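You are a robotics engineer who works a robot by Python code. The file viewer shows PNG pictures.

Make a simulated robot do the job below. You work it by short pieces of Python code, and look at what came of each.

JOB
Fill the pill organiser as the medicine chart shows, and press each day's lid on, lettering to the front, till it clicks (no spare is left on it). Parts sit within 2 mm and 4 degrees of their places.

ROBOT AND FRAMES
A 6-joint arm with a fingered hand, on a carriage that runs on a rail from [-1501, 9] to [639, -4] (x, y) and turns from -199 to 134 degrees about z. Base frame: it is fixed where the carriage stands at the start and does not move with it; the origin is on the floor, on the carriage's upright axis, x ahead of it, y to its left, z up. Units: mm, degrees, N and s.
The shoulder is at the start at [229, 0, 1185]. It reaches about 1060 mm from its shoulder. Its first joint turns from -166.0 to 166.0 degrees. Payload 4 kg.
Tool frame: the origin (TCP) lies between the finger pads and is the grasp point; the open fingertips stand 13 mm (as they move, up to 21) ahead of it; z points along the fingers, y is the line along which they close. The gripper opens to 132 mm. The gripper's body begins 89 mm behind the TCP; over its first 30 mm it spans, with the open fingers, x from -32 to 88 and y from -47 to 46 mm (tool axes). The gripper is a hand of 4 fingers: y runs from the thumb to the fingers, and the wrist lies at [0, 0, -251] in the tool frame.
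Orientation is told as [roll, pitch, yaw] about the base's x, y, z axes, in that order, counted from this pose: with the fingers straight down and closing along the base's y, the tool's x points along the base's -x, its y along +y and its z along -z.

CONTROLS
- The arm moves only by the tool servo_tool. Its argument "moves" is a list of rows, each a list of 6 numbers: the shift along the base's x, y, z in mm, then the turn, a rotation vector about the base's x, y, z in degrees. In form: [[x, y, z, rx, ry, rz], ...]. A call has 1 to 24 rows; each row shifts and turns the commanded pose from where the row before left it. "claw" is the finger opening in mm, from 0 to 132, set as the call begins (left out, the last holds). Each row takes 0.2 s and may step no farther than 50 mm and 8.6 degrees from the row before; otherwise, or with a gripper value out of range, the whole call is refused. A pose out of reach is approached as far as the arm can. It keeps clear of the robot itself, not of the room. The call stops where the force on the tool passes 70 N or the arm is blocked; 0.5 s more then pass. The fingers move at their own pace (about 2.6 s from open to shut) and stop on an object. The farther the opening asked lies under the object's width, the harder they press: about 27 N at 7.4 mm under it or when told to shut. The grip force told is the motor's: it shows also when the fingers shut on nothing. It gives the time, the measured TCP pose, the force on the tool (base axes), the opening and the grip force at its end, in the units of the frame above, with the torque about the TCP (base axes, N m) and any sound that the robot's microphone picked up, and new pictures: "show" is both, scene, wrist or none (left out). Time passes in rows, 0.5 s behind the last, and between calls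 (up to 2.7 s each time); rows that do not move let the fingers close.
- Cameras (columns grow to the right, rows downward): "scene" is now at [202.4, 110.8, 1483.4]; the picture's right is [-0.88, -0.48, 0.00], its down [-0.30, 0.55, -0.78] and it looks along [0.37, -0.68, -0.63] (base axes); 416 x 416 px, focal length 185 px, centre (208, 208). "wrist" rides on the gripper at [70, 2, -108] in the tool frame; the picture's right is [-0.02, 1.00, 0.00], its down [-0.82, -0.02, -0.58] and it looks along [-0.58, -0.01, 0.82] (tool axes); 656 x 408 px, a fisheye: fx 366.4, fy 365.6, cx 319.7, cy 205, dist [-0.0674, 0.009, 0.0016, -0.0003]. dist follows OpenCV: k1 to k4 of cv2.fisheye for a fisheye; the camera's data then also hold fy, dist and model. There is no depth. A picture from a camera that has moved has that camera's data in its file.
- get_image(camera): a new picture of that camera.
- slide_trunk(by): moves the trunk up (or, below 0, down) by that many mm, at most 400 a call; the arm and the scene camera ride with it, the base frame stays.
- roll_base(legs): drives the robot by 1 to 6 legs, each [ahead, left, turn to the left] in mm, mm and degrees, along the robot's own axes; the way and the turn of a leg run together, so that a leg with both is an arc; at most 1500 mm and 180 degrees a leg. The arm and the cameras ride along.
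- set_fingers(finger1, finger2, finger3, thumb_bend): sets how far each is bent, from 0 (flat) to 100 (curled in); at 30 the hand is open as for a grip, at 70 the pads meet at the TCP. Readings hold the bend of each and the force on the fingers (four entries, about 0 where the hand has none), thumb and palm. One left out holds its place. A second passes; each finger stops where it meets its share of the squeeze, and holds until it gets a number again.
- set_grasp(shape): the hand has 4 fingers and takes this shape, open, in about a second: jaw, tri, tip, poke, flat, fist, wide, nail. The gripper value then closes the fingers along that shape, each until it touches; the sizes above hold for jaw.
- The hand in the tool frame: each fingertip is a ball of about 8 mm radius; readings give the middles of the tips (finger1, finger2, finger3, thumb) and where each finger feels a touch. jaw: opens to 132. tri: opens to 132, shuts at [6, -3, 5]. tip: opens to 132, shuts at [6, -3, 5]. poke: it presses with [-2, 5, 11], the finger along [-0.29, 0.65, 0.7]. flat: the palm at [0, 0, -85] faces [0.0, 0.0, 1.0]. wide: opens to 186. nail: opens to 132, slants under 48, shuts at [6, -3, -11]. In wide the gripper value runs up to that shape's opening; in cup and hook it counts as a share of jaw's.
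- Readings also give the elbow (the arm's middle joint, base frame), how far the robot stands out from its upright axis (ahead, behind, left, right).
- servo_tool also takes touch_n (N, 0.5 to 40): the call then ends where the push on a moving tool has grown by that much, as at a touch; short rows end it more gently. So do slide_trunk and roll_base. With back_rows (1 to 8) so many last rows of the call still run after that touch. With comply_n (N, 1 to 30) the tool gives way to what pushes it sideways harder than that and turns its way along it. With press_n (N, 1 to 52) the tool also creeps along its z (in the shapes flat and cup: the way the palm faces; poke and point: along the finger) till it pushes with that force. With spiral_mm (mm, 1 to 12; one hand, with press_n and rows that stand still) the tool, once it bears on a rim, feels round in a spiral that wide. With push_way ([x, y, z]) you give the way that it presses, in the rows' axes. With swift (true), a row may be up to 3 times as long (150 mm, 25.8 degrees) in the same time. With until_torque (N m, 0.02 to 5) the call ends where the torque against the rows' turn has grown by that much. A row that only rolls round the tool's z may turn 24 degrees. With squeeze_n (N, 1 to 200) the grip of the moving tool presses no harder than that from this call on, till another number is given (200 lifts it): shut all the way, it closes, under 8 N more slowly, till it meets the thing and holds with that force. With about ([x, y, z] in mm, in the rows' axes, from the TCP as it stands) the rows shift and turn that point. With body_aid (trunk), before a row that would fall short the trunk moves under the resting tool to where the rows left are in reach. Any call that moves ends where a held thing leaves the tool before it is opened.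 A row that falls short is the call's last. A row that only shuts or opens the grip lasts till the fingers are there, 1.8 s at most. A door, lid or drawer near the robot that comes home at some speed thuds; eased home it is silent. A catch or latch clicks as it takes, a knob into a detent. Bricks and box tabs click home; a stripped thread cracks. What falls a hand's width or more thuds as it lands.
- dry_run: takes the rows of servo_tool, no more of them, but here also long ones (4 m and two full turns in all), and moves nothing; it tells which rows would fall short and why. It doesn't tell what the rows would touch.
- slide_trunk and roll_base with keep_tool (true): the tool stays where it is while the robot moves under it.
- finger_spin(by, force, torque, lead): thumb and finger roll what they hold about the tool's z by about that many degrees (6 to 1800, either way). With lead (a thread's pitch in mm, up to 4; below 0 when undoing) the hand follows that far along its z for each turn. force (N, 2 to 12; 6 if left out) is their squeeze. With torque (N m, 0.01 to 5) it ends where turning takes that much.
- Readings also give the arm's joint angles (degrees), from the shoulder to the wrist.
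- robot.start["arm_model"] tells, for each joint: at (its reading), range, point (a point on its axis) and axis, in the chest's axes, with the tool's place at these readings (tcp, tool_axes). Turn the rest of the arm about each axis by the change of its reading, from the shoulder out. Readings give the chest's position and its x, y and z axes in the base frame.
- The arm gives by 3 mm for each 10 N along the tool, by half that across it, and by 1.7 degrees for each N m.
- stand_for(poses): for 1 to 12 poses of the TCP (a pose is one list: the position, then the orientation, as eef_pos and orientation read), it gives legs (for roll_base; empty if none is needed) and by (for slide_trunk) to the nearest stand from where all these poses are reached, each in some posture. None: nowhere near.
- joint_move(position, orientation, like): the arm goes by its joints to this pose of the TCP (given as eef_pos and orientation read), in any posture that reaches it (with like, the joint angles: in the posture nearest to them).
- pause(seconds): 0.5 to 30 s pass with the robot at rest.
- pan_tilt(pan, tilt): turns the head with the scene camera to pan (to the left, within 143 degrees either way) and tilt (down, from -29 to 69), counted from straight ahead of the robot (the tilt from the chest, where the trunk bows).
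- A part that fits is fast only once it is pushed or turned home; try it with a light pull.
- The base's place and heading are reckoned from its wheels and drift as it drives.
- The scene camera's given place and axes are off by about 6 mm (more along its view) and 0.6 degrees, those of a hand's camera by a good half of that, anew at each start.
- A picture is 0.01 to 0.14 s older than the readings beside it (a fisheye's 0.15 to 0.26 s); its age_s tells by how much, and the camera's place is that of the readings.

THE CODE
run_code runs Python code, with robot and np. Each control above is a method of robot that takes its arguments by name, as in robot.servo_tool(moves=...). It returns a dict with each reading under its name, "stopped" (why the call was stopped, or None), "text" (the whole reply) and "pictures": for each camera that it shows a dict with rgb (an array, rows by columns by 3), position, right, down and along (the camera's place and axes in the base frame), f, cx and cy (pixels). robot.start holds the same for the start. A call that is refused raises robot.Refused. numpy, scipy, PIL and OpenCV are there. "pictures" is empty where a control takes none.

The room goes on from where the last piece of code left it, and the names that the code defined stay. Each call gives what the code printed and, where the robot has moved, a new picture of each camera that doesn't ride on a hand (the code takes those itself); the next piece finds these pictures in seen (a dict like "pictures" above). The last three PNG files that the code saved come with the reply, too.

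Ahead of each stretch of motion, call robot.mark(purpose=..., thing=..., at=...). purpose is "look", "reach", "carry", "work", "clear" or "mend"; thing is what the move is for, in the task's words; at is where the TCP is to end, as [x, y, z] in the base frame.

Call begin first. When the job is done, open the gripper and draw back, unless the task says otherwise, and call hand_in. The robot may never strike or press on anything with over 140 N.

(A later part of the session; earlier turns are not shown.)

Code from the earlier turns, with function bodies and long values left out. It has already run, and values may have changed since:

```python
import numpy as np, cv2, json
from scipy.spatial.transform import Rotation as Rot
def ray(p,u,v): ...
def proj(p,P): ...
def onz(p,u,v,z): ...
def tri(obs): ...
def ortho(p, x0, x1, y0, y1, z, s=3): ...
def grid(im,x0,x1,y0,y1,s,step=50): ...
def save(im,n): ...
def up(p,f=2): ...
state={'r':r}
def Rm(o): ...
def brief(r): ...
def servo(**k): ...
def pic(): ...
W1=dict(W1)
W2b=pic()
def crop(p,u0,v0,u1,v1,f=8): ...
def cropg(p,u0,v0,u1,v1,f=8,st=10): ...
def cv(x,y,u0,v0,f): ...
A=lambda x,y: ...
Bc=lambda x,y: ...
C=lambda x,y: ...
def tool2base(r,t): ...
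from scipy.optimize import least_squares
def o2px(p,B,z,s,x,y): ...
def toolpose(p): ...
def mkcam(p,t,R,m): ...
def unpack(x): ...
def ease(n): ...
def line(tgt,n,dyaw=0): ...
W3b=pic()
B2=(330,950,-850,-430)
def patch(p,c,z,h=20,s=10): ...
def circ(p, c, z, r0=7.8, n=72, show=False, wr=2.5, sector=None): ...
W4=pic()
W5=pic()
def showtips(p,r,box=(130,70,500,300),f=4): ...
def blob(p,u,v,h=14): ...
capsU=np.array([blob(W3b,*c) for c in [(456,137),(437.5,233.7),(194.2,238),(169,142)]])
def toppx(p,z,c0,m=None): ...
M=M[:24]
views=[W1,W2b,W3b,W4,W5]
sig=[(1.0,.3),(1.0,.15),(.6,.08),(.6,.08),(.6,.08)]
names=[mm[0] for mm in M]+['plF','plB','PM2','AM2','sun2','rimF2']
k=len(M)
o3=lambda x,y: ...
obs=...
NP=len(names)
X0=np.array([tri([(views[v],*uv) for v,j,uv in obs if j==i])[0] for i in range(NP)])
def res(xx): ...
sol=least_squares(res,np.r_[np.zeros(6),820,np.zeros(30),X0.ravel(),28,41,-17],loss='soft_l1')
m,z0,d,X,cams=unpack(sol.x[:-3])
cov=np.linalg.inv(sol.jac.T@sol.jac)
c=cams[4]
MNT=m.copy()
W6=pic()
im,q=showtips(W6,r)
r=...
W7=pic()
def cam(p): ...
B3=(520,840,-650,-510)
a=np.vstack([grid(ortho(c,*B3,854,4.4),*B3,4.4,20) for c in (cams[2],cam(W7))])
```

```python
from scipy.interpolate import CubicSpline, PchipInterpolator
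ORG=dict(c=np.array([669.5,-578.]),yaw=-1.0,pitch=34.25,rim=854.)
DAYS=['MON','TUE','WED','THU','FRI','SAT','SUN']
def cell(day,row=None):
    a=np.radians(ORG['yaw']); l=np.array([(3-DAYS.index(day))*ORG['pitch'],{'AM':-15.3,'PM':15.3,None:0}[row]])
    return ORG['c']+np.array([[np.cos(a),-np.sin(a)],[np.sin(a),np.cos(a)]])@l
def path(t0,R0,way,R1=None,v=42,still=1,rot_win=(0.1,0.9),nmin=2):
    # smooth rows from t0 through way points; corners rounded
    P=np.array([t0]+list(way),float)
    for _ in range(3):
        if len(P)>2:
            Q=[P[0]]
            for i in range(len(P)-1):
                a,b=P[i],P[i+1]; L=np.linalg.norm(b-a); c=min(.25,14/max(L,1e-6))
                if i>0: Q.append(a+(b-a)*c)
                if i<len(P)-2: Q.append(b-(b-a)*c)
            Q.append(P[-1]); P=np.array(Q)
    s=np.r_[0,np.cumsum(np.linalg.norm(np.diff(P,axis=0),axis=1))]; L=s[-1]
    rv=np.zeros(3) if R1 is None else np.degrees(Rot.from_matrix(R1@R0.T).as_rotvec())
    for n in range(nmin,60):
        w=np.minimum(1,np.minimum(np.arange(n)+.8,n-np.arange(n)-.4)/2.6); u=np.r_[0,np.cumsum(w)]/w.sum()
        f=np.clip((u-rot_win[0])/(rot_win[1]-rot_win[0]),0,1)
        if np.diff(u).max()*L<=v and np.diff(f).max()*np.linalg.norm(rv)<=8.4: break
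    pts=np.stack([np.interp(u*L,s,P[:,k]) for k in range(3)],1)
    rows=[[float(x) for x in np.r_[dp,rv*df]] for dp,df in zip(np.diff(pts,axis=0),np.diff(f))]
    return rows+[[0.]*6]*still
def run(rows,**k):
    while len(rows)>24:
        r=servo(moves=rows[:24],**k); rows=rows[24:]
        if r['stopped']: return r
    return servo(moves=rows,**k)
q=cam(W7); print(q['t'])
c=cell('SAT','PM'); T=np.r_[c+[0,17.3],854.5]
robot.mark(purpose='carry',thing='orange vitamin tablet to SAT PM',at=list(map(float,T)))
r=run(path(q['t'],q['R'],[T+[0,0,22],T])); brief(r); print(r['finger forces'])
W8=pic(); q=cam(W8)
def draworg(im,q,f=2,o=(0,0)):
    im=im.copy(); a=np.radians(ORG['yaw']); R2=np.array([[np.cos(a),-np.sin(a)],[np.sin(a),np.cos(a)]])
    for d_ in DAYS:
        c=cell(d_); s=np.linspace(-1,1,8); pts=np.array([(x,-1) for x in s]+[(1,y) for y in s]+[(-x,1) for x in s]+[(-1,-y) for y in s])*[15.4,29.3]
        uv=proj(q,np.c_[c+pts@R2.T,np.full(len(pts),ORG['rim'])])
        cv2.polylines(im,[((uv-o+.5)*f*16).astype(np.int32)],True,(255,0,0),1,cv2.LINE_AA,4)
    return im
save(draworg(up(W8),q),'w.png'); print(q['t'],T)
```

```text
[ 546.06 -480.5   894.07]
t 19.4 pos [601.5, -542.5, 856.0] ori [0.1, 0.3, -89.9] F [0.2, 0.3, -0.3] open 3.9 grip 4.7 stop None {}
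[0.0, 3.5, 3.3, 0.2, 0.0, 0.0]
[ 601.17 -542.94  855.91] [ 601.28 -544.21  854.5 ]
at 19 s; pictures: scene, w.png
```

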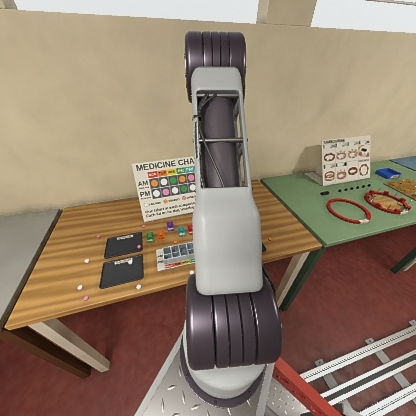

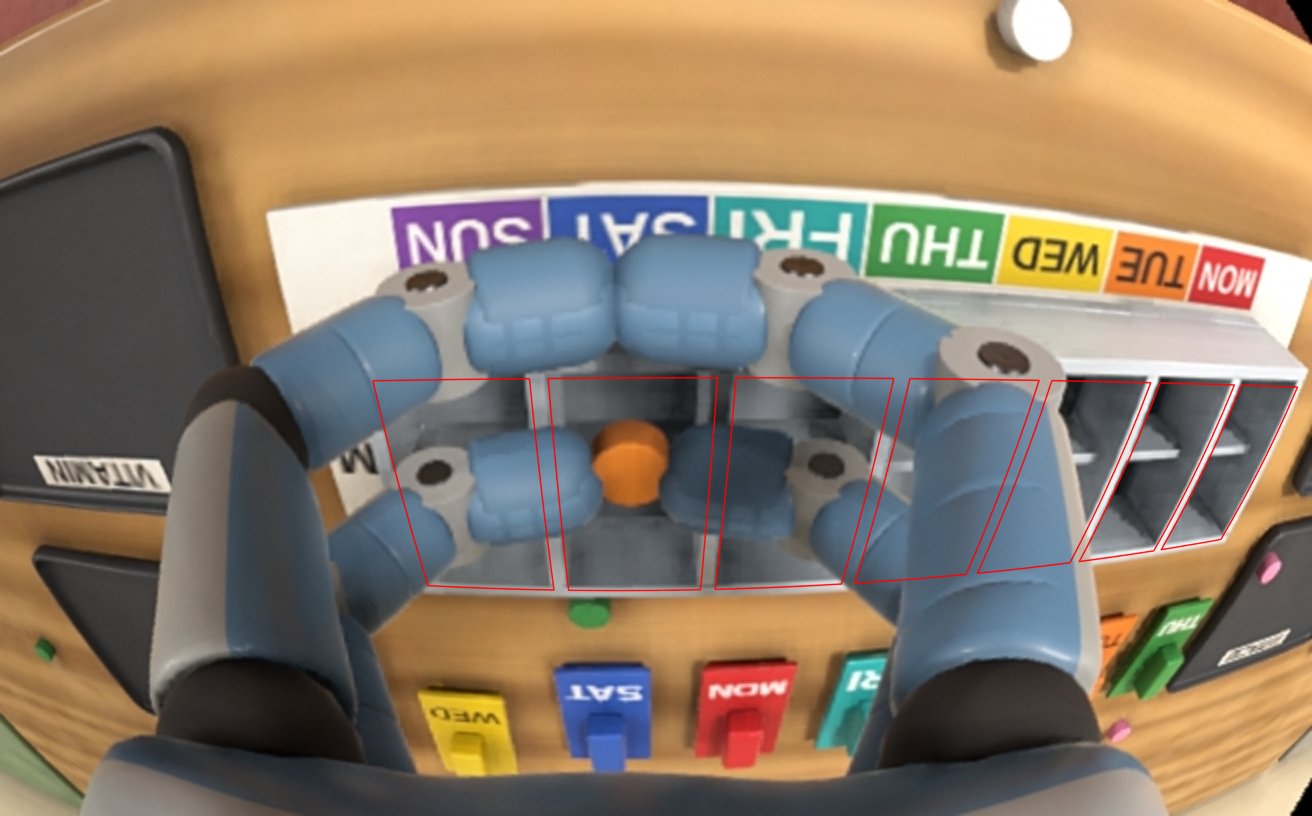

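```python
robot.mark(purpose='clear',thing='orange vitamin tablet in SAT PM',at=[601,-543,856])
r=servo(moves=[[0]*6],claw=25); brief(r); print(r['fingertips'])
W9=pic(); save(up(W9),'w.png')
B4=(230,1130,-900,-440)
save(grid(ortho(cams[0],*B4,826.5,1.55),*B4,1.55),'a.png')
save(grid(ortho(cam(W7),*B4,826.5,1.55),*B4,1.55),'b.png')
# finger joints: middle joint cap in tool frame
q0=mkcam(W3b,np.zeros(3),np.eye(3),MNT)
for nm,u in (('mid28',blob(W3b,547,192,20)),('mid4',blob(W8,501,179,20)),('dist4',blob(W8,401,133))):
    d=ray(q0,*u); print(nm,q0['position']+d*(27-q0['position'][0])/d[0])
```

```text
t 20.5 pos [601.3, -542.5, 856.2] ori [0.1, 0.3, -89.9] F [-0.3, 1.0, -0.1] open 23.8 grip 0.1 stop None {'mean force': [-0.23, -0.19, -0.11]}
[[17.6, 20.1, -9.1], [-17.9, 20.0, -11.8], [-18.2, -19.4, -10.8], [18.6, -21.0, -11.0]]
mid28 [ 27.    55.64 -49.27]
mid4 [ 27.    44.59 -43.77]
dist4 [ 27.    24.4  -19.63]
at 21 s; pictures: scene, w.png, a.png, b.png
```

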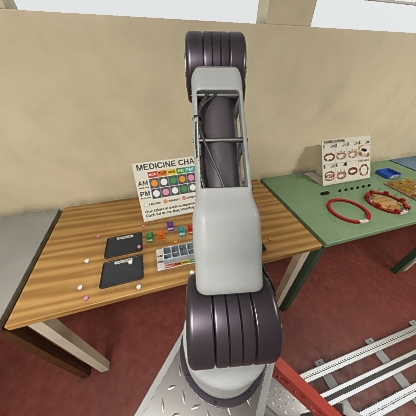

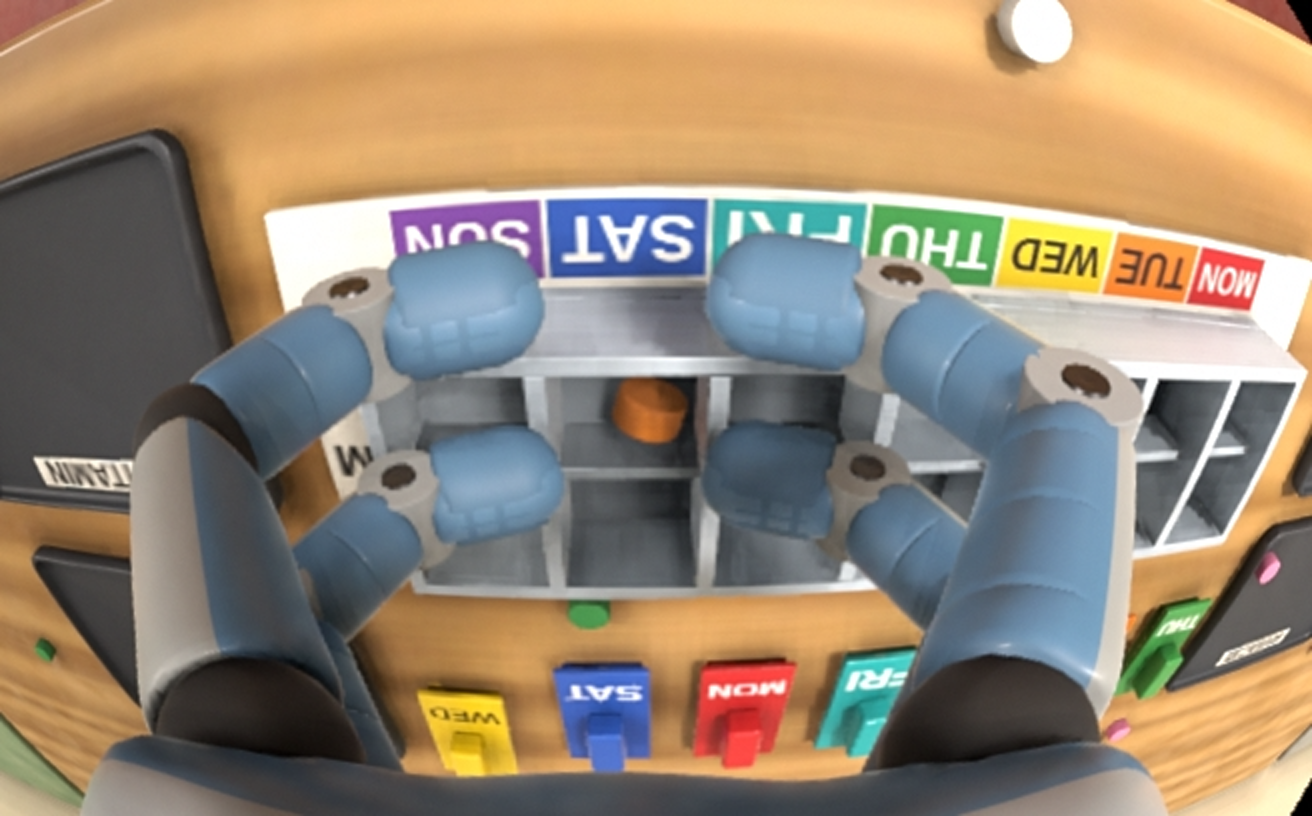

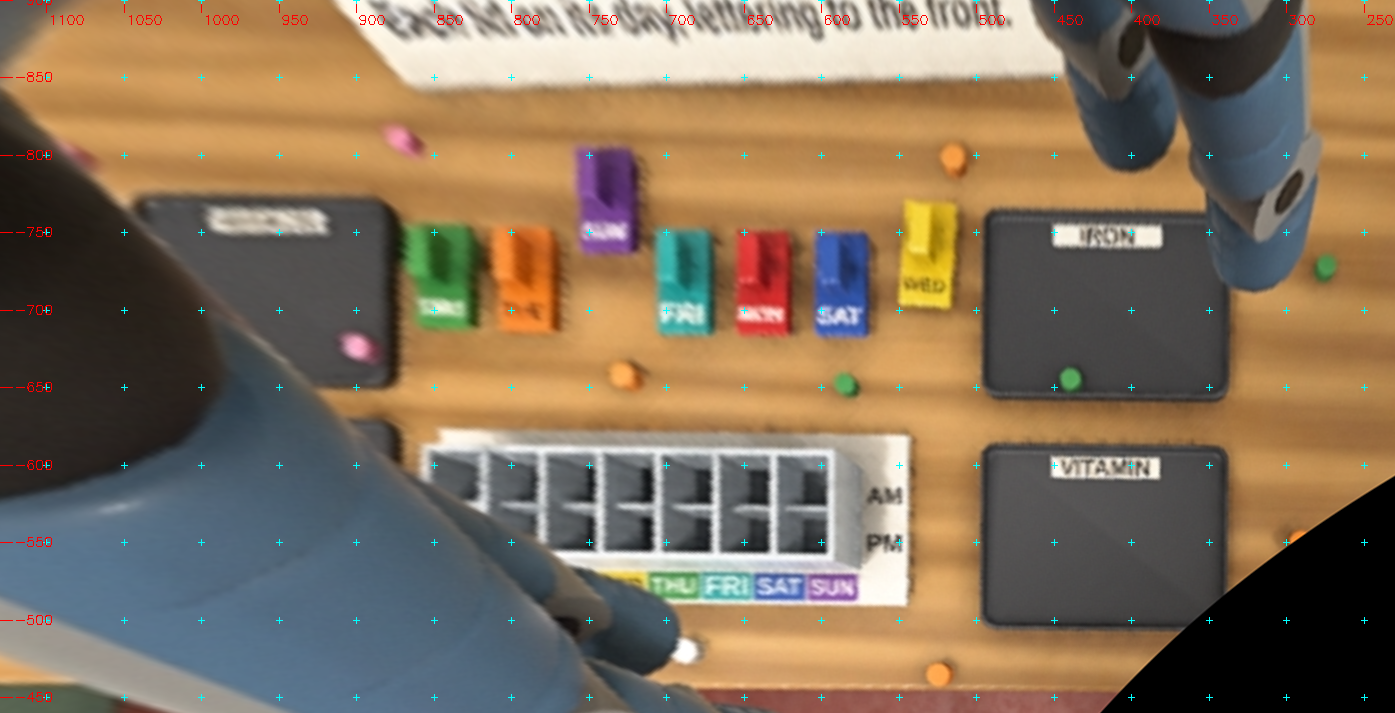

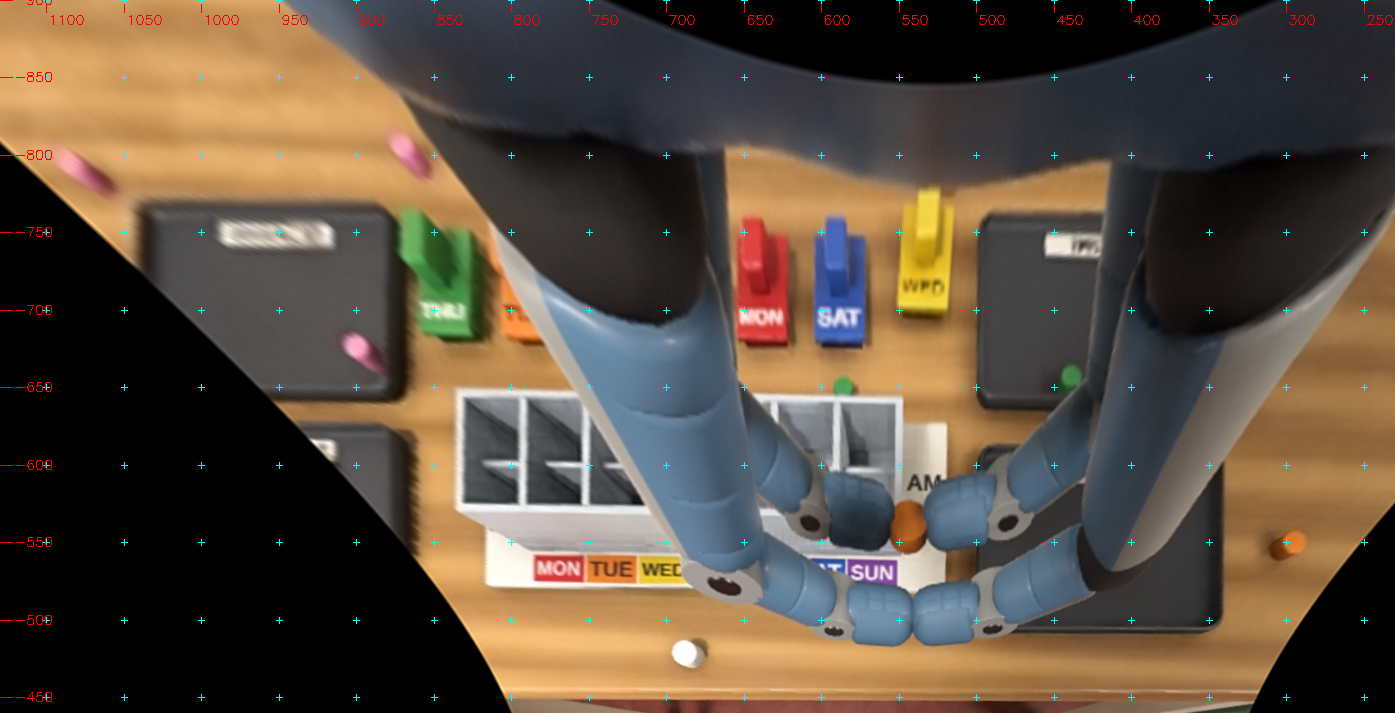

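```python
AM=robot.start['arm_model']; CH=np.array(state['r']['chest position']); CA=np.array(state['r']['chest axes'])
if abs(CA[0,1]+0.708)<.01: CA=CA.T if False else CA
CR=CA.T if CA[0,1]<0 else CA   # columns = chest axes in base
JI=[0,1,3,4,5,6]
def fk(qq):
    R=np.eye(3); t=np.zeros(3)
    for j,a in zip(JI,qq):
        ax=np.array(AM['axis'][j]); ax=ax/np.linalg.norm(ax); p=np.array(AM['point'][j]); Rj=Rot.from_rotvec(ax*np.radians(a-AM['at'][j])).as_matrix()
        t=t+R@(p-Rj@p); R=R@Rj
    return CH+CR@(R@np.array(AM['tcp'])+t), CR@R@np.array(AM['tool_axes']).T
qn=np.array(state['r']['joint angles'])[JI]; print(fk(qn),state['r']['eef_pos'])
def ik(t,R,q0=None):
    q0=np.array(state['r']['joint angles'])[JI] if q0 is None else q0
    def f(qq):
        a,b=fk(qq); return np.r_[a-t,200*Rot.from_matrix(b@R.T).as_rotvec(),(qq-q0)*.01]
    s=least_squares(f,q0); return s.x
def azim(t): return np.degrees(np.arctan2(t[1]-CH[1],t[0]-CH[0]))
def Rof(yaw,tilt,t):
    # tilt>0: fingers point away from the robot, within the arm's plane
    a=np.radians(azim(t)); ax=np.array([np.sin(a),-np.cos(a),0])
    return Rot.from_rotvec(ax*np.radians(tilt)).as_matrix()@Rm([0,0,yaw])
TAB=819.7
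LIDS={'SAT':(588,-716,-1),'MON':(638,-717,-1),'FRI':(688,-718,-1),'WED':(532,-734,-4),'SUN':(738,-770,0),'TUE':(789,-719,0),'THU':(840,-720,0)}
def boxes():
    b={'org':(*ORG['c'],121.7,33,ORG['rim'],ORG['yaw']),'plate':(*ORG['c'],152,56,822.5,ORG['yaw']),'chart':(655,-900,220,55,900,0)}
    for n,(x,y) in {'vit':(417.5,-554),'iron':(417.5,-701.5),'ant':(953,-709),'cal':(953,-565.5)}.items():
        b[n]=(x,y,80,60,822,0)
        for k,(dx,dy,hx,hy) in enumerate([(78,0,2,60),(-78,0,2,60),(0,58,80,2),(0,-58,80,2)]): b[n+'rim%d'%k]=(x+dx,y+dy,hx,hy,826.5,0)
    for n,(x,y,a) in LIDS.items(): b[n]=(x,y,17,33,827,a); b[n+'h']=(x,y-11,6,17,848,a)
    return b
def handpts(o):
    yt=o/2+8; P=[]
    for sx in (1,-1):
        for sy in (1,-1):
            ch=np.array([[18*sx,sy*yt,-11],[18*sx,sy*(yt+19),-19.5],[18*sx,sy*(yt+36),-47],[18*sx,sy*40,-95]])
            for a,b_,r_ in zip(ch[:-1],ch[1:],(8.5,9.5,12)):
                for u in np.linspace(0,1,5): P.append([*(a+(b_-a)*u),r_,sx])
    P+=[[70,0,-108,24,0],[70,30,-108,20,0],[70,-30,-108,20,0]]
    return np.array(P)
def clear(t,R,os_=(24,12,0),skip=(),pinch=0):
    best=(1e9,None)
    H=np.vstack([handpts(o) for o in os_]); P=t+H[:,:3]@R.T
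    for n,(x,y,hx,hy,z,a) in boxes().items():
        if n in skip: continue
        a=np.radians(a); D=P[:,:2]-[x,y]; l=np.stack([D@[np.cos(a),np.sin(a)],D@[-np.sin(a),np.cos(a)]],1)
        dd=np.c_[np.abs(l)-[hx,hy],P[:,2]-z]; s=np.linalg.norm(np.maximum(dd,0),axis=1)+np.minimum(dd.max(1),0)-H[:,3]
        if s.min()<best[0]: best=(round(float(s.min()),1),n)
    return best
def gpose(pxy,surf,pair,yaw,tilt):
    R=Rof(yaw,tilt,np.r_[pxy,0]); tip=np.r_[pxy,surf+8.5]
    return tip-R@[18*pair,0,-11],R
PILLS={'g1':(586,-652,TAB),'g2':(439,-655,822),'g3':(275,-727,TAB),'g4':(378,-812,TAB),'o2':(726,-656,TAB),'o3':(515,-797,TAB),'o4':(294,-550,TAB),
'w1':(688,-479,TAB),'w2':(897,-478,TAB),'w3':(930,-600,822),'w4':(1105,-535,TAB),'w5':(1105,-658,TAB),'p1':(897,-675,822),'p2':(868,-806,TAB),'p3':(1082,-795,TAB),'p4':(1077,-487,TAB)}
SK={'g2':('iron',),'w3':('cal',),'p1':('ant',)}
def options(n):
    x,y,s=PILLS[n]; az=azim([x,y]); out=[]
    for pair in (1,-1):
        for yaw,tilt in [(-90+d,0) for d in (0,-15,15,-30,30,-45,45)]+[(az,pair*k) for k in (8,13,18)]:
            t,R=gpose([x,y],s,pair,yaw,tilt); out.append((clear(t,R,skip=SK.get(n,())),pair,round(yaw),tilt))
    return out
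for n in PILLS:
    o=options(n); print(n,round(azim(PILLS[n])),[a for a in o if a[0][0]>1.5][:9])
```

```text
(array([ 602.42, -542.47,  855.03]), array([[-0.,  1.,  0.],
       [ 1.,  0.,  0.],
       [ 0.,  0., -1.]])) [601.3, -542.5, 856.2]
g1 -101 [((3.8, 'SAT'), 1, -101, 18)]
g2 -117 [((1.8, 'ironrim2'), 1, -90, 0)]
g3 -126 [((16.1, 'ironrim1'), 1, -90, 0), ((17.3, 'ironrim1'), 1, -105, 0), ((9.1, 'ironrim1'), 1, -75, 0), ((20.8, 'ironrim1'), 1, -120, 0), ((5.3, 'ironrim1'), 1, -60, 0), ((26.7, 'ironrim3'), 1, -135, 0), ((4.4, 'ironrim1'), 1, -45, 0), ((21.8, 'ironrim1'), 1, -126, 8), ((21.0, 'ironrim1'), 1, -126, 13)]
g4 -115 [((10.6, 'chart'), 1, -60, 0), ((5.4, 'chart'), 1, -135, 0), ((15.6, 'ironrim3'), 1, -45, 0), ((2.2, 'chart'), 1, -115, 8), ((4.6, 'chart'), 1, -115, 13), ((4.3, 'chart'), 1, -115, 18), ((6.1, 'ironrim3'), -1, -90, 0)]
o2 -85 [((4.3, 'FRI'), 1, -85, 18)]
o3 -105 []
o4 -135 [((1.6, 'vitrim1'), 1, -90, 0), ((2.2, 'vitrim1'), 1, -105, 0), ((4.6, 'vitrim1'), 1, -120, 0), ((9.4, 'vitrim1'), 1, -135, 0), ((8.8, 'vitrim1'), 1, -135, 8), ((8.3, 'vitrim1'), 1, -135, 13), ((7.8, 'vitrim1'), 1, -135, 18), ((1.6, 'vitrim1'), -1, -90, 0), ((2.2, 'vitrim1'), -1, -75, 0)]
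w1 -89 [((4.3, 'plate'), 1, -89, 8), ((7.3, 'plate'), 1, -89, 13), ((10.3, 'plate'), 1, -89, 18), ((34.8, 'plate'), -1, -90, 0), ((27.2, 'plate'), -1, -105, 0), ((26.0, 'plate'), -1, -75, 0), ((18.7, 'plate'), -1, -120, 0), ((17.7, 'plate'), -1, -60, 0), ((12.1, 'plate'), -1, -135, 0)]
w2 -56 [((4.4, 'calrim2'), 1, -56, 18), ((19.1, 'calrim2'), -1, -90, 0), ((10.7, 'calrim2'), -1, -105, 0), ((12.7, 'calrim1'), -1, -75, 0), ((3.5, 'calrim2'), -1, -120, 0), ((5.7, 'calrim2'), -1, -60, 0), ((3.1, 'calrim1'), -1, -56, -8), ((2.7, 'calrim2'), -1, -56, -13), ((2.2, 'calrim2'), -1, -56, -18)]
w3 -61 [((2.7, 'calrim3'), 1, -90, 0), ((2.8, 'calrim3'), 1, -61, 13), ((2.9, 'calrim3'), 1, -61, 18), ((9.3, 'calrim1'), -1, -90, 0), ((7.4, 'calrim3'), -1, -105, 0), ((4.4, 'calrim1'), -1, -75, 0), ((2.2, 'calrim3'), -1, -120, 0), ((2.2, 'calrim3'), -1, -60, 0), ((2.0, 'calrim3'), -1, -61, -8)]
w4 -41 [((23.9, 'calrim0'), 1, -90, 0), ((17.5, 'calrim0'), 1, -105, 0), ((25.2, 'calrim0'), 1, -75, 0), ((13.2, 'calrim0'), 1, -120, 0), ((29.0, 'calrim0'), 1, -60, 0), ((12.0, 'calrim0'), 1, -135, 0), ((35.3, 'calrim0'), 1, -45, 0), ((35.6, 'calrim0'), 1, -41, 8), ((34.2, 'calrim0'), 1, -41, 13)]
w5 -50 [((23.9, 'antrim0'), 1, -90, 0), ((17.5, 'antrim0'), 1, -105, 0), ((25.2, 'antrim0'), 1, -75, 0), ((13.2, 'antrim0'), 1, -120, 0), ((29.0, 'antrim0'), 1, -60, 0), ((12.0, 'antrim0'), 1, -135, 0), ((35.3, 'antrim0'), 1, -45, 0), ((31.8, 'antrim0'), 1, -50, 8), ((30.6, 'antrim0'), 1, -50, 13)]
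p1 -67 []
p2 -74 []
p3 -58 [((20.2, 'antrim3'), 1, -90, 0), ((12.5, 'antrim0'), 1, -105, 0), ((29.7, 'antrim3'), 1, -75, 0), ((9.9, 'antrim0'), 1, -120, 0), ((38.7, 'antrim3'), 1, -60, 0), ((14.2, 'antrim0'), 1, -135, 0), ((44.6, 'antrim0'), 1, -45, 0), ((38.5, 'antrim0'), 1, -58, 8), ((37.8, 'antrim0'), 1, -58, 13)]
p4 -39 [((1.9, 'calrim0'), 1, -90, 0), ((5.2, 'calrim2'), 1, -75, 0), ((4.9, 'calrim0'), 1, -60, 0), ((9.8, 'calrim0'), 1, -45, 0), ((11.5, 'calrim0'), 1, -39, 8), ((10.9, 'calrim0'), 1, -39, 13), ((10.3, 'calrim0'), 1, -39, 18), ((12.2, 'calrim0'), -1, -90, 0), ((21.5, 'calrim0'), -1, -105, 0)]
at 21 s; pictures: none, as the robot has not moved
```

```python
from scipy.optimize import minimize
HS={'yaw':-90.,'tilt':0.}   # commanded yaw and tilt
def path2(t0,way,yaw=None,tilt=None,v=42,still=1,win=(0.05,0.9),nmin=2,check=None,os_=(24,),skip=()):
    yaw=HS['yaw'] if yaw is None else yaw; tilt=HS['tilt'] if tilt is None else tilt
    P=np.array([t0]+list(way),float)
    for _ in range(3):
        if len(P)>2:
            Q=[P[0]]
            for i in range(len(P)-1):
                a,b=P[i],P[i+1]; L=np.linalg.norm(b-a); c=min(.25,14/max(L,1e-6))
                if i>0: Q.append(a+(b-a)*c)
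                if i<len(P)-2: Q.append(b-(b-a)*c)
            Q.append(P[-1]); P=np.array(Q)
    s=np.r_[0,np.cumsum(np.linalg.norm(np.diff(P,axis=0),axis=1))]; L=s[-1]
    for n in range(nmin,80):
        w=np.minimum(1,np.minimum(np.arange(n)+.6,n-np.arange(n)-.4)/2.6); u=np.r_[0,np.cumsum(w)]/w.sum()
        f=np.clip((u-win[0])/(win[1]-win[0]),0,1)
        pts=np.stack([np.interp(u*L,s,P[:,k]) for k in range(3)],1)
        Rs=[Rof(HS['yaw']+(yaw-HS['yaw'])*a,HS['tilt']+(tilt-HS['tilt'])*a,p) for a,p in zip(f,pts)]
        rv=[np.degrees(Rot.from_matrix(b@a.T).as_rotvec()) for a,b in zip(Rs[:-1],Rs[1:])]
        if np.diff(u).max()*L<=v and max(np.linalg.norm(x) for x in rv)<=8.2: break
    rows=[[float(x) for x in np.r_[dp,dr]] for dp,dr in zip(np.diff(pts,axis=0),rv)]
    cl=[]
    for i in range(len(pts)-1):
        for a in (.33,.66,1): cl.append(clear(pts[i]+(pts[i+1]-pts[i])*a,Rs[i+1] if a>.5 else Rs[i],os_,skip))
    info=dict(clear=min(cl),n=n,yaw=yaw,tilt=tilt,end=pts[-1],R=Rs[-1],pts=pts,Rs=Rs)
    return rows+[[0.]*6]*still,info
def go(way,yaw=None,tilt=None,minclear=1.0,t0=None,pk={},**k):
    t0=here() if t0 is None else t0
    rows,info=path2(t0,way,yaw,tilt,**pk)
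    print('rows',info['n'],'clear',info['clear'])
    assert info['clear'][0]>=minclear
    r=run(rows,**k); HS['yaw']=info['yaw']; HS['tilt']=info['tilt']; return r
def here():
    return toolpose(pic())[0]
def sil(q,x,y,surf,r,h,n=48):
    a=np.linspace(0,2*np.pi,n,endpoint=False); C=np.stack([np.cos(a),np.sin(a)],1)
    top=proj(q,np.c_[[x,y]+r*C,np.full(n,surf+h)]); topo=proj(q,np.c_[[x,y]+(r+.1)*C,np.full(n,surf+h)])
    bot=proj(q,np.c_[[x,y]+r*C,np.full(n,surf)])
    d=q['position'][:2]-[x,y]; front=C@d>0
    tg=np.roll(top,-1,0)-np.roll(top,1,0); nr=np.stack([tg[:,1],-tg[:,0]],1); nr/=np.linalg.norm(nr,axis=1)[:,None]; nr*=np.sign((nr*(topo-top)).sum(1))[:,None]
    return top,bot,front,nr
def samp(I,uv): return cv2.remap(I,uv[:,:1].astype(np.float32),uv[:,1:].astype(np.float32),cv2.INTER_LINEAR)[:,0]
from scipy.ndimage import map_coordinates
def samp(I,uv): return np.stack([map_coordinates(I[...,k],[uv[:,1],uv[:,0]],order=1,mode='nearest') for k in range(I.shape[2])],1)
SIZE={'o':(7.0,6.5),'g':(6.3,6.5),'w':(7.5,7.5),'p':(7.0,8.)}
def fitpill(q,n,rng=8,free=True):
    x0,y0,surf=PILLS[n]; r0,h0=SIZE[n[0]]
    I=cv2.cvtColor(q['rgb'].astype(np.float32)/255,cv2.COLOR_RGB2Lab); I[...,0]*=.8
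    def score(p,dl=1.0):
        top,bot,fr,nr=sil(q,p[0],p[1],surf,p[2],p[3])
        g=lambda P:np.sqrt(np.linalg.norm(samp(I,P+nr*dl)-samp(I,P-nr*dl),axis=1))
        gt,gb=g(top),g(bot)
        return -(gt[~fr].sum()+gb[fr].sum()+.6*gt[fr].sum())/len(fr)
    G=[(score([x0+a,y0+b,r0,h0],2.),x0+a,y0+b) for a in np.arange(-rng,rng+.1,1) for b in np.arange(-rng,rng+.1,1)]
    _,x,y=min(G)
    s=minimize(lambda p:score(p)+.01*(p[2]-r0)**2+.01*(p[3]-h0)**2,[x,y,r0,h0],method='Nelder-Mead',options=dict(initial_simplex=np.array([x,y,r0,h0])+np.vstack([np.zeros(4),np.diag([.7,.7,.5,1.])]),xatol=.02,fatol=1e-4))
    return s.x,s.fun
def showpill(q,n,p,f=2,im=None,o=(0,0)):
    top,bot,fr,nr=sil(q,p[0],p[1],PILLS[n][2],p[2],p[3]); im=up(q,f) if im is None else im
    for u in np.vstack([top[::2],bot[fr][::2]]): cv2.circle(im,tuple(((u-o+.5)*f).astype(int).tolist()),1,(0,0,255),-1)
    return im
PICS=[]
def look():
    p=pic(); PICS.append(p); return cam(p)
def lookpill(n,rng=8):
    q=look(); p,sc=fitpill(q,n,rng); print(n,'fit',p,round(sc,2),'was',PILLS[n])
    im=draworg(showpill(q,n,p),q)
    u,v=proj(q,[p[0],p[1],PILLS[n][2]+3]); u0=int(np.clip(u-35,0,656-70)); v0=int(np.clip(v-35,0,408-70))
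    z=showpill(q,n,p,4,crop(q,u0,v0,u0+70,v0+70,4).copy(),(u0,v0)); im[-280:,:280]=z
    save(im,'w.png'); return q,p
for n,pp in (('g1',W9),('w1',W9),('g2',W7),('p1',W9),('o4',W7)): print(n,fitpill(cam(pp),n))
n='g1'; G=dict(n=n,pair=1,yaw=-101,tilt=18)
t,R=gpose(PILLS[n][:2],PILLS[n][2],1,-101,18); print(t,ik(t,R))
robot.mark(purpose='reach',thing='green iron tablet',at=list(map(float,t)))
t0=here()
r=go([t0+[0,-12,14],[t[0],t[1]+8,872],t+[0,0,20]],-101,18); brief(r); print(r['joint angles'])
q,p=lookpill(n)
```

```text
g1 (array([ 585.49, -650.74,    6.3 ,    7.07]), np.float64(-5.542179782705786))
w1 (array([ 687.94, -478.66,    7.97,    6.96]), np.float64(-5.064422404253336))
g2 (array([ 438.57, -658.02,    6.28,    4.15]), np.float64(-5.641556011645445))
p1 (array([ 898.13, -674.05,    7.31,    5.83]), np.float64(-6.409556675073938))
o4 (array([ 295.4 , -550.01,    7.09,    7.08]), np.float64(-5.307945763872452))
[ 582.07 -672.14  823.3 ] [ 56.33  49.51 122.61  -0.01 -10.12 -90.39]
rows 6 clear (6.9, 'org')
t 22.2 pos [582.8, -672.6, 842.7] ori [0.1, -17.7, -100.7] F [-0.2, 0.2, 0.2] open 24.4 grip 0.0 stop None {}
[56.3, 46.8, 0.0, 123.4, -1.5, -8.0, -89.0]
g1 fit [ 586.21 -650.11    6.2     6.55] -6.08 was (586, -652, 819.7)
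at 22 s; pictures: scene, w.png
```

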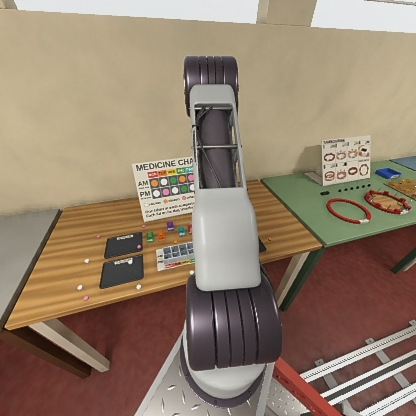

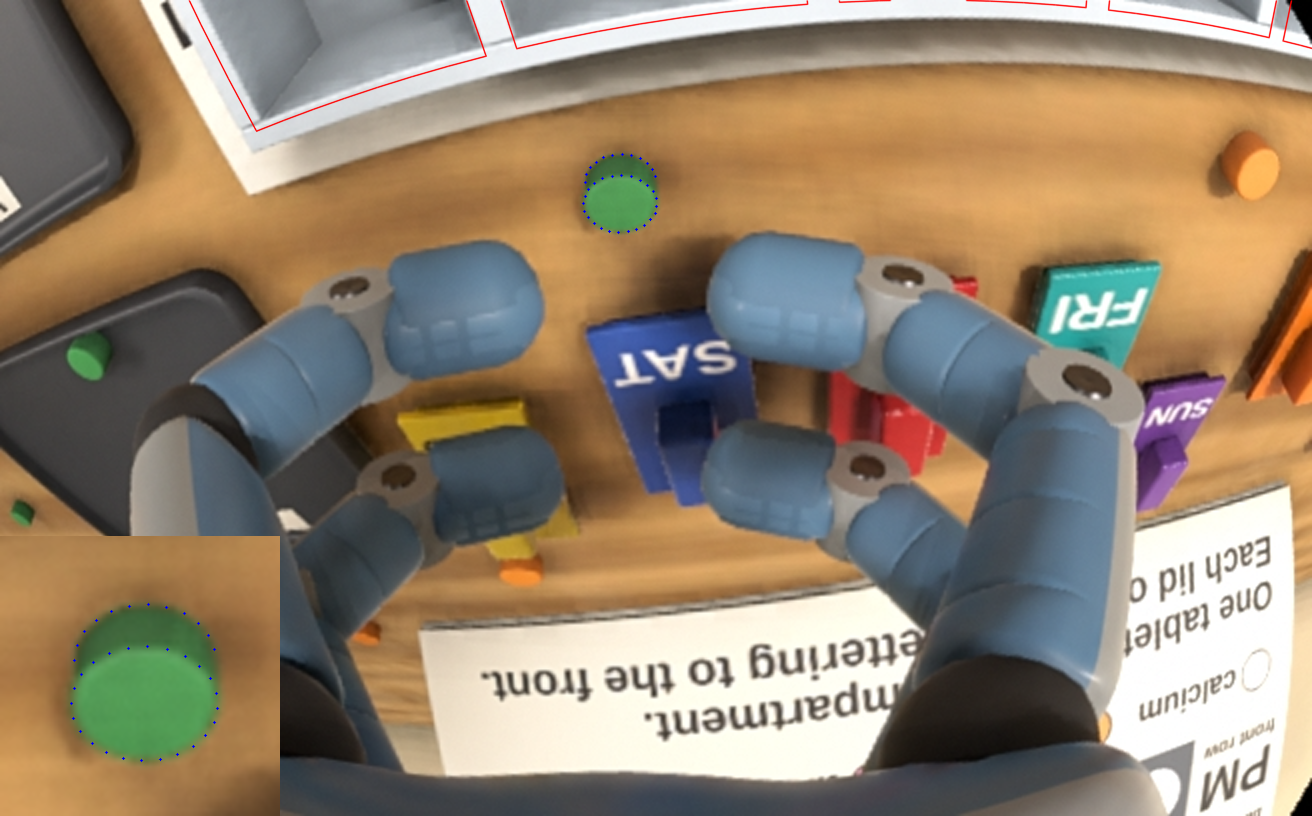

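```python
NAME={'g':'green iron tablet','o':'orange vitamin tablet','w':'white calcium tablet','p':'pink antacid tablet'}
def pinch(q,p,G,dz=0):
    n=G['n']; surf=PILLS[n][2]; PILLS[n]=(p[0],p[1],surf)
    t,R=gpose(p[:2],surf,G['pair'],HS['yaw'],HS['tilt']); d=t-q['t']; print('step',d,'clear',clear(t,R,skip=SK.get(n,())))
    robot.mark(purpose='reach',thing=NAME[n[0]],at=list(map(float,t)))
    h=-d[2]
    rows=[[d[0]*.6,d[1]*.6,-(h-3)*.4,0,0,0],[d[0]*.4,d[1]*.4,-(h-3)*.3,0,0,0],[0,0,-(h-3)*.3,0,0,0],[0,0,-3,0,0,0],[0,0,-2.5,0,0,0],[0,0,-2.5,0,0,0]]
    r=servo(moves=[[float(x) for x in a] for a in rows],touch_n=2.5); brief(r); print(r['finger forces'],r.get('touch'))
    return r,t
def shut():
    r=servo(moves=[[0]*6],claw=0,squeeze_n=5,press_n=3,push_way=[0,0,-1]); brief(r); print(r['finger forces'],r.get('touch'),r['fingertips']); return r
r,t=pinch(q,p,G); print(t)
ff=r['finger forces']
if ff[1]<.25 and ff[2]<.25 and r['stopped']:
    r=shut()
q=look(); save(up(q),'w.png')
```

```text
step [ -0.61   2.17 -18.87] clear (3.8, 'SAT')
t 24.0 pos [581.3, -670.1, 824.0] ori [0.1, -17.7, -100.7] F [0.1, 0.0, 1.1] open 24.5 grip 0.0 stop stopped in row 6: the force on the tool changed by as much as was asked; the commanded pose now lies on the row's line, as far along as the tool got {}
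[1.1, 0.1, 0.1, 0.0, 0.0, 0.0] [[22.8, 15.5, -3.6], None, None, None]
[ 582.28 -670.25  823.3 ]
t 25.9 pos [581.3, -669.8, 823.6] ori [0.0, -17.7, -100.8] F [-1.0, 0.6, 4.8] open 4.6 grip 5.3 stop None {}
[6.1, 0.0, 0.0, 0.0, 6.5, 0.0] [[20.0, 5.0, -9.4], None, None, [19.3, -6.2, -8.4]] [[18.4, 11.8, -11.1], [-17.8, 6.7, -11.6], [-17.7, -6.2, -11.9], [18.3, -13.7, -11.2]]
at 26 s; pictures: scene, w.png
```

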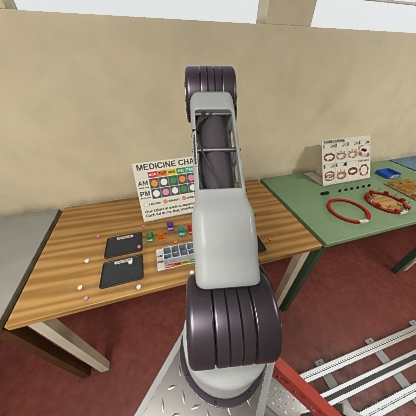

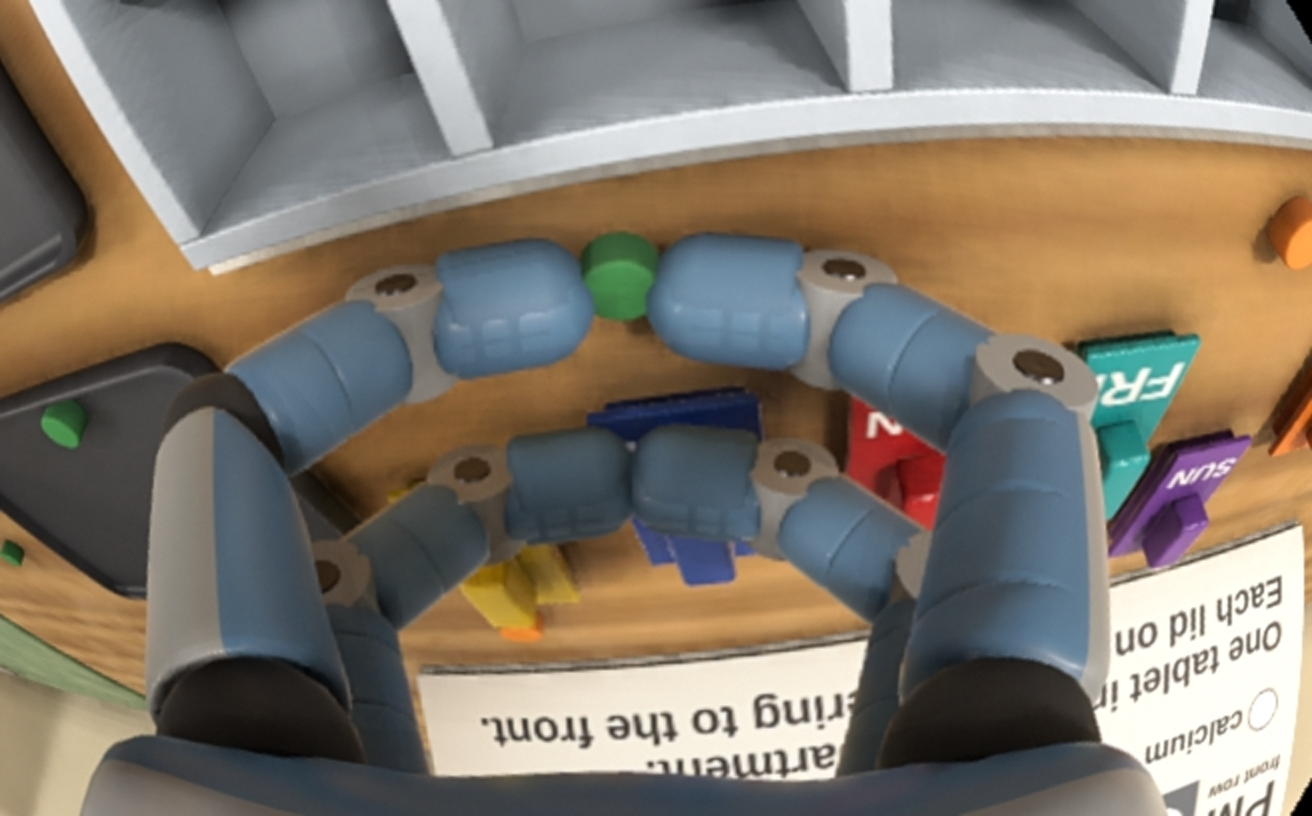

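```python
def held(r,pair):
    ff=r['finger forces']; a,b=(ff[0],ff[4]) if pair==1 else (ff[1],ff[2]); return min(a,b)>1.5
def carry(q,G,day,row,yaw=None,tilt=None,zc=868):
    n=G['n']; c=cell(day,row); yaw=HS['yaw'] if yaw is None else yaw; tilt=HS['tilt'] if tilt is None else tilt
    T,R=gpose(c,ORG['rim']+2.5,G['pair'],yaw,tilt); t0=q['t']
    robot.mark(purpose='carry',thing=NAME[n[0]]+' to %s %s'%(day,row),at=list(map(float,T)))
    z=max(T[2]+10,zc); d=T[:2]-t0[:2]; L=np.linalg.norm(d)
    t1=t0+[0,0,12]
    rows,info=path2(t1,[np.r_[t0[:2],z+min(L*.04,12)],np.r_[T[:2]-d/L*min(L*.15,20),z],T],yaw,tilt,os_=(12,0),win=(.15,.9),skip=SK.get(n,()))
    print('rows',info['n'],'clear',info['clear'],ik(T,R)); assert info['clear'][0]>0.5
    r=run([[0,0,4,0,0,0],[0,0,8,0,0,0]]+rows); HS['yaw']=yaw; HS['tilt']=tilt
    brief(r); print(r['finger forces'],r.get('touch'),r['joint angles'])
    q=look(); tip=q['t']+q['R']@[18*G['pair'],0,-11]; print('tip',tip,'cell',c,'held',held(r,G['pair']))
    save(draworg(up(q),q),'a.png'); return r,q
def release(G,day,row,o=25):
    robot.mark(purpose='clear',thing=NAME[G['n'][0]]+' in %s %s'%(day,row),at=list(map(float,state['r']['eef_pos'])))
    r=servo(moves=[[0]*6],claw=o); brief(r); q=look(); save(draworg(up(q),q),'b.png'); return q
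r,q=carry(q,G,'SAT','AM')
```

```text
rows 4 clear (2.5, 'org') [ 56.    42.16 134.21  -0.03 -14.37 -90.04]
t 27.6 pos [596.9, -610.6, 859.8] ori [0.0, -17.9, -100.9] F [-0.3, -0.7, -1.1] open 4.1 grip 5.0 stop None {}
[4.6, 0.1, 0.1, 0.0, 4.1, 0.1] [[20.4, 4.9, -7.4], None, None, [19.9, -7.7, -9.4]] [55.9, 42.2, 0.0, 134.4, -0.4, -14.5, -89.8]
tip [ 600.76 -590.81  864.19] cell [ 600.74 -592.1 ] held True
at 28 s; pictures: scene, a.png
```

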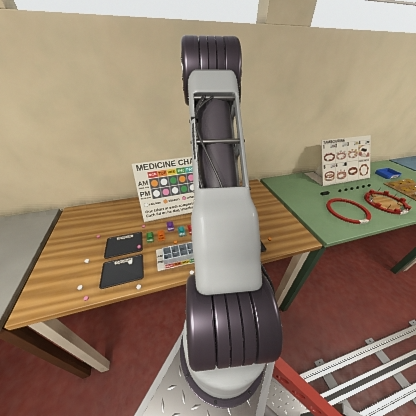

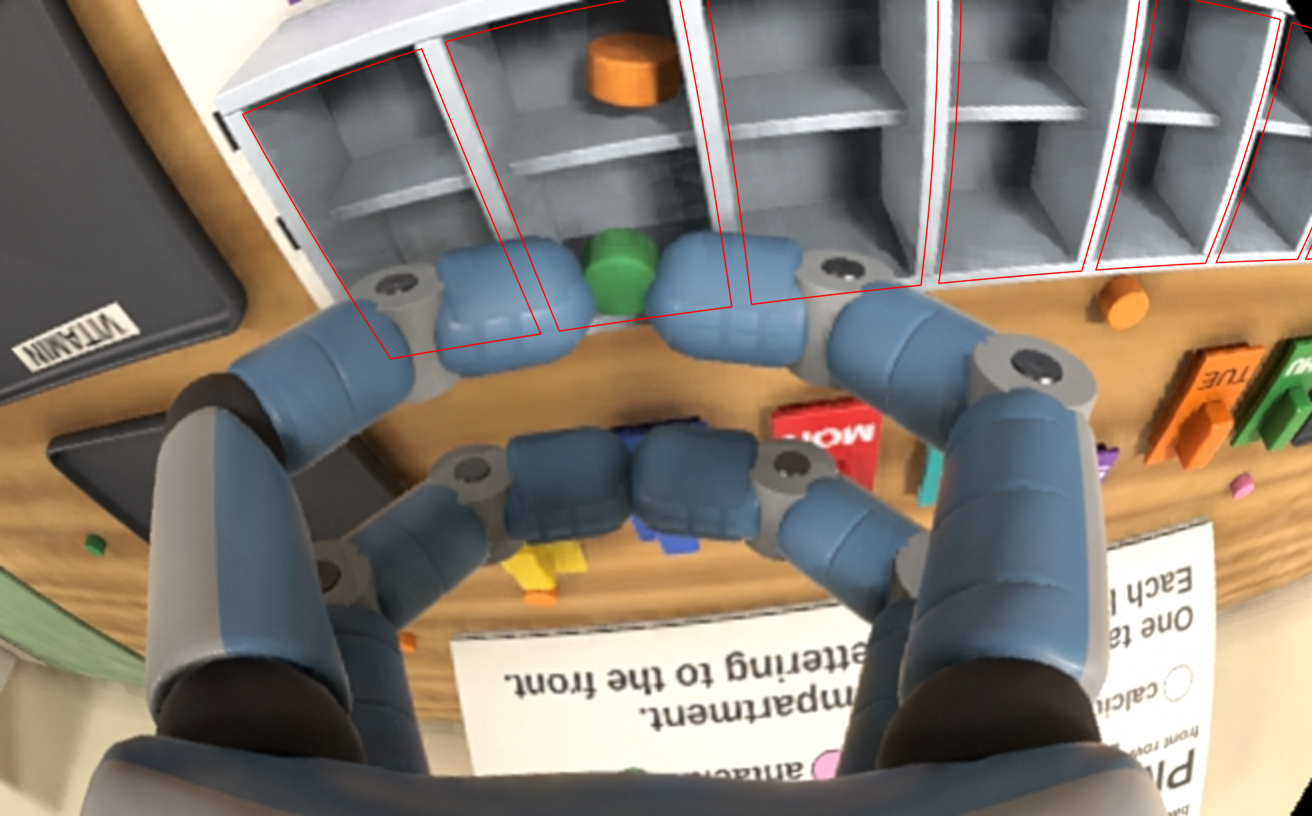

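```python
q=release(G,'SAT','AM',23)
def approach(q,G,hov=20,zc=868):
    n=G['n']; t,R=gpose(PILLS[n][:2],PILLS[n][2],G['pair'],G['yaw'],G['tilt']); t0=q['t']
    robot.mark(purpose='reach',thing=NAME[n[0]],at=list(map(float,t)))
    d=t[:2]-t0[:2]; L=np.linalg.norm(d); z=max(zc,t0[2]+8)
    print(ik(t,R))
    r=go([np.r_[t0[:2]+d/L*min(20,L*.2),z],np.r_[t[:2]-d/L*min(20,L*.1),z+2],t+[0,0,hov]],G['yaw'],G['tilt'],t0=t0,claw=G.get('o',25)); brief(r); print(r['joint angles'])
    return lookpill(n)
G=dict(n='g2',pair=1,yaw=-90,tilt=0,o=23); PILLS['g2']=(438.6,-656,822)
q,p=approach(q,G)
```

```text
t 29.3 pos [596.5, -611.3, 860.4] ori [0.0, -17.8, -100.9] F [1.3, -0.1, 3.3] open 26.7 grip 0.1 stop None {'mean force': [0.04, 0.12, 1.42]}
[  70.7    54.99  100.06    0.     24.95 -115.77]
rows 7 clear (3.3, 'org')
t 31.4 pos [438.3, -675.8, 838.1] ori [0.2, 0.3, -89.6] F [0.1, -0.2, -0.5] open 22.4 grip 0.1 stop None {}
[70.6, 53.0, 0.0, 100.4, 0.2, 27.1, -116.2]
g2 fit [ 439.92 -653.48    6.5     5.61] -6.38 was (438.6, -656, 822)
at 31 s; pictures: scene, b.png, w.png
```

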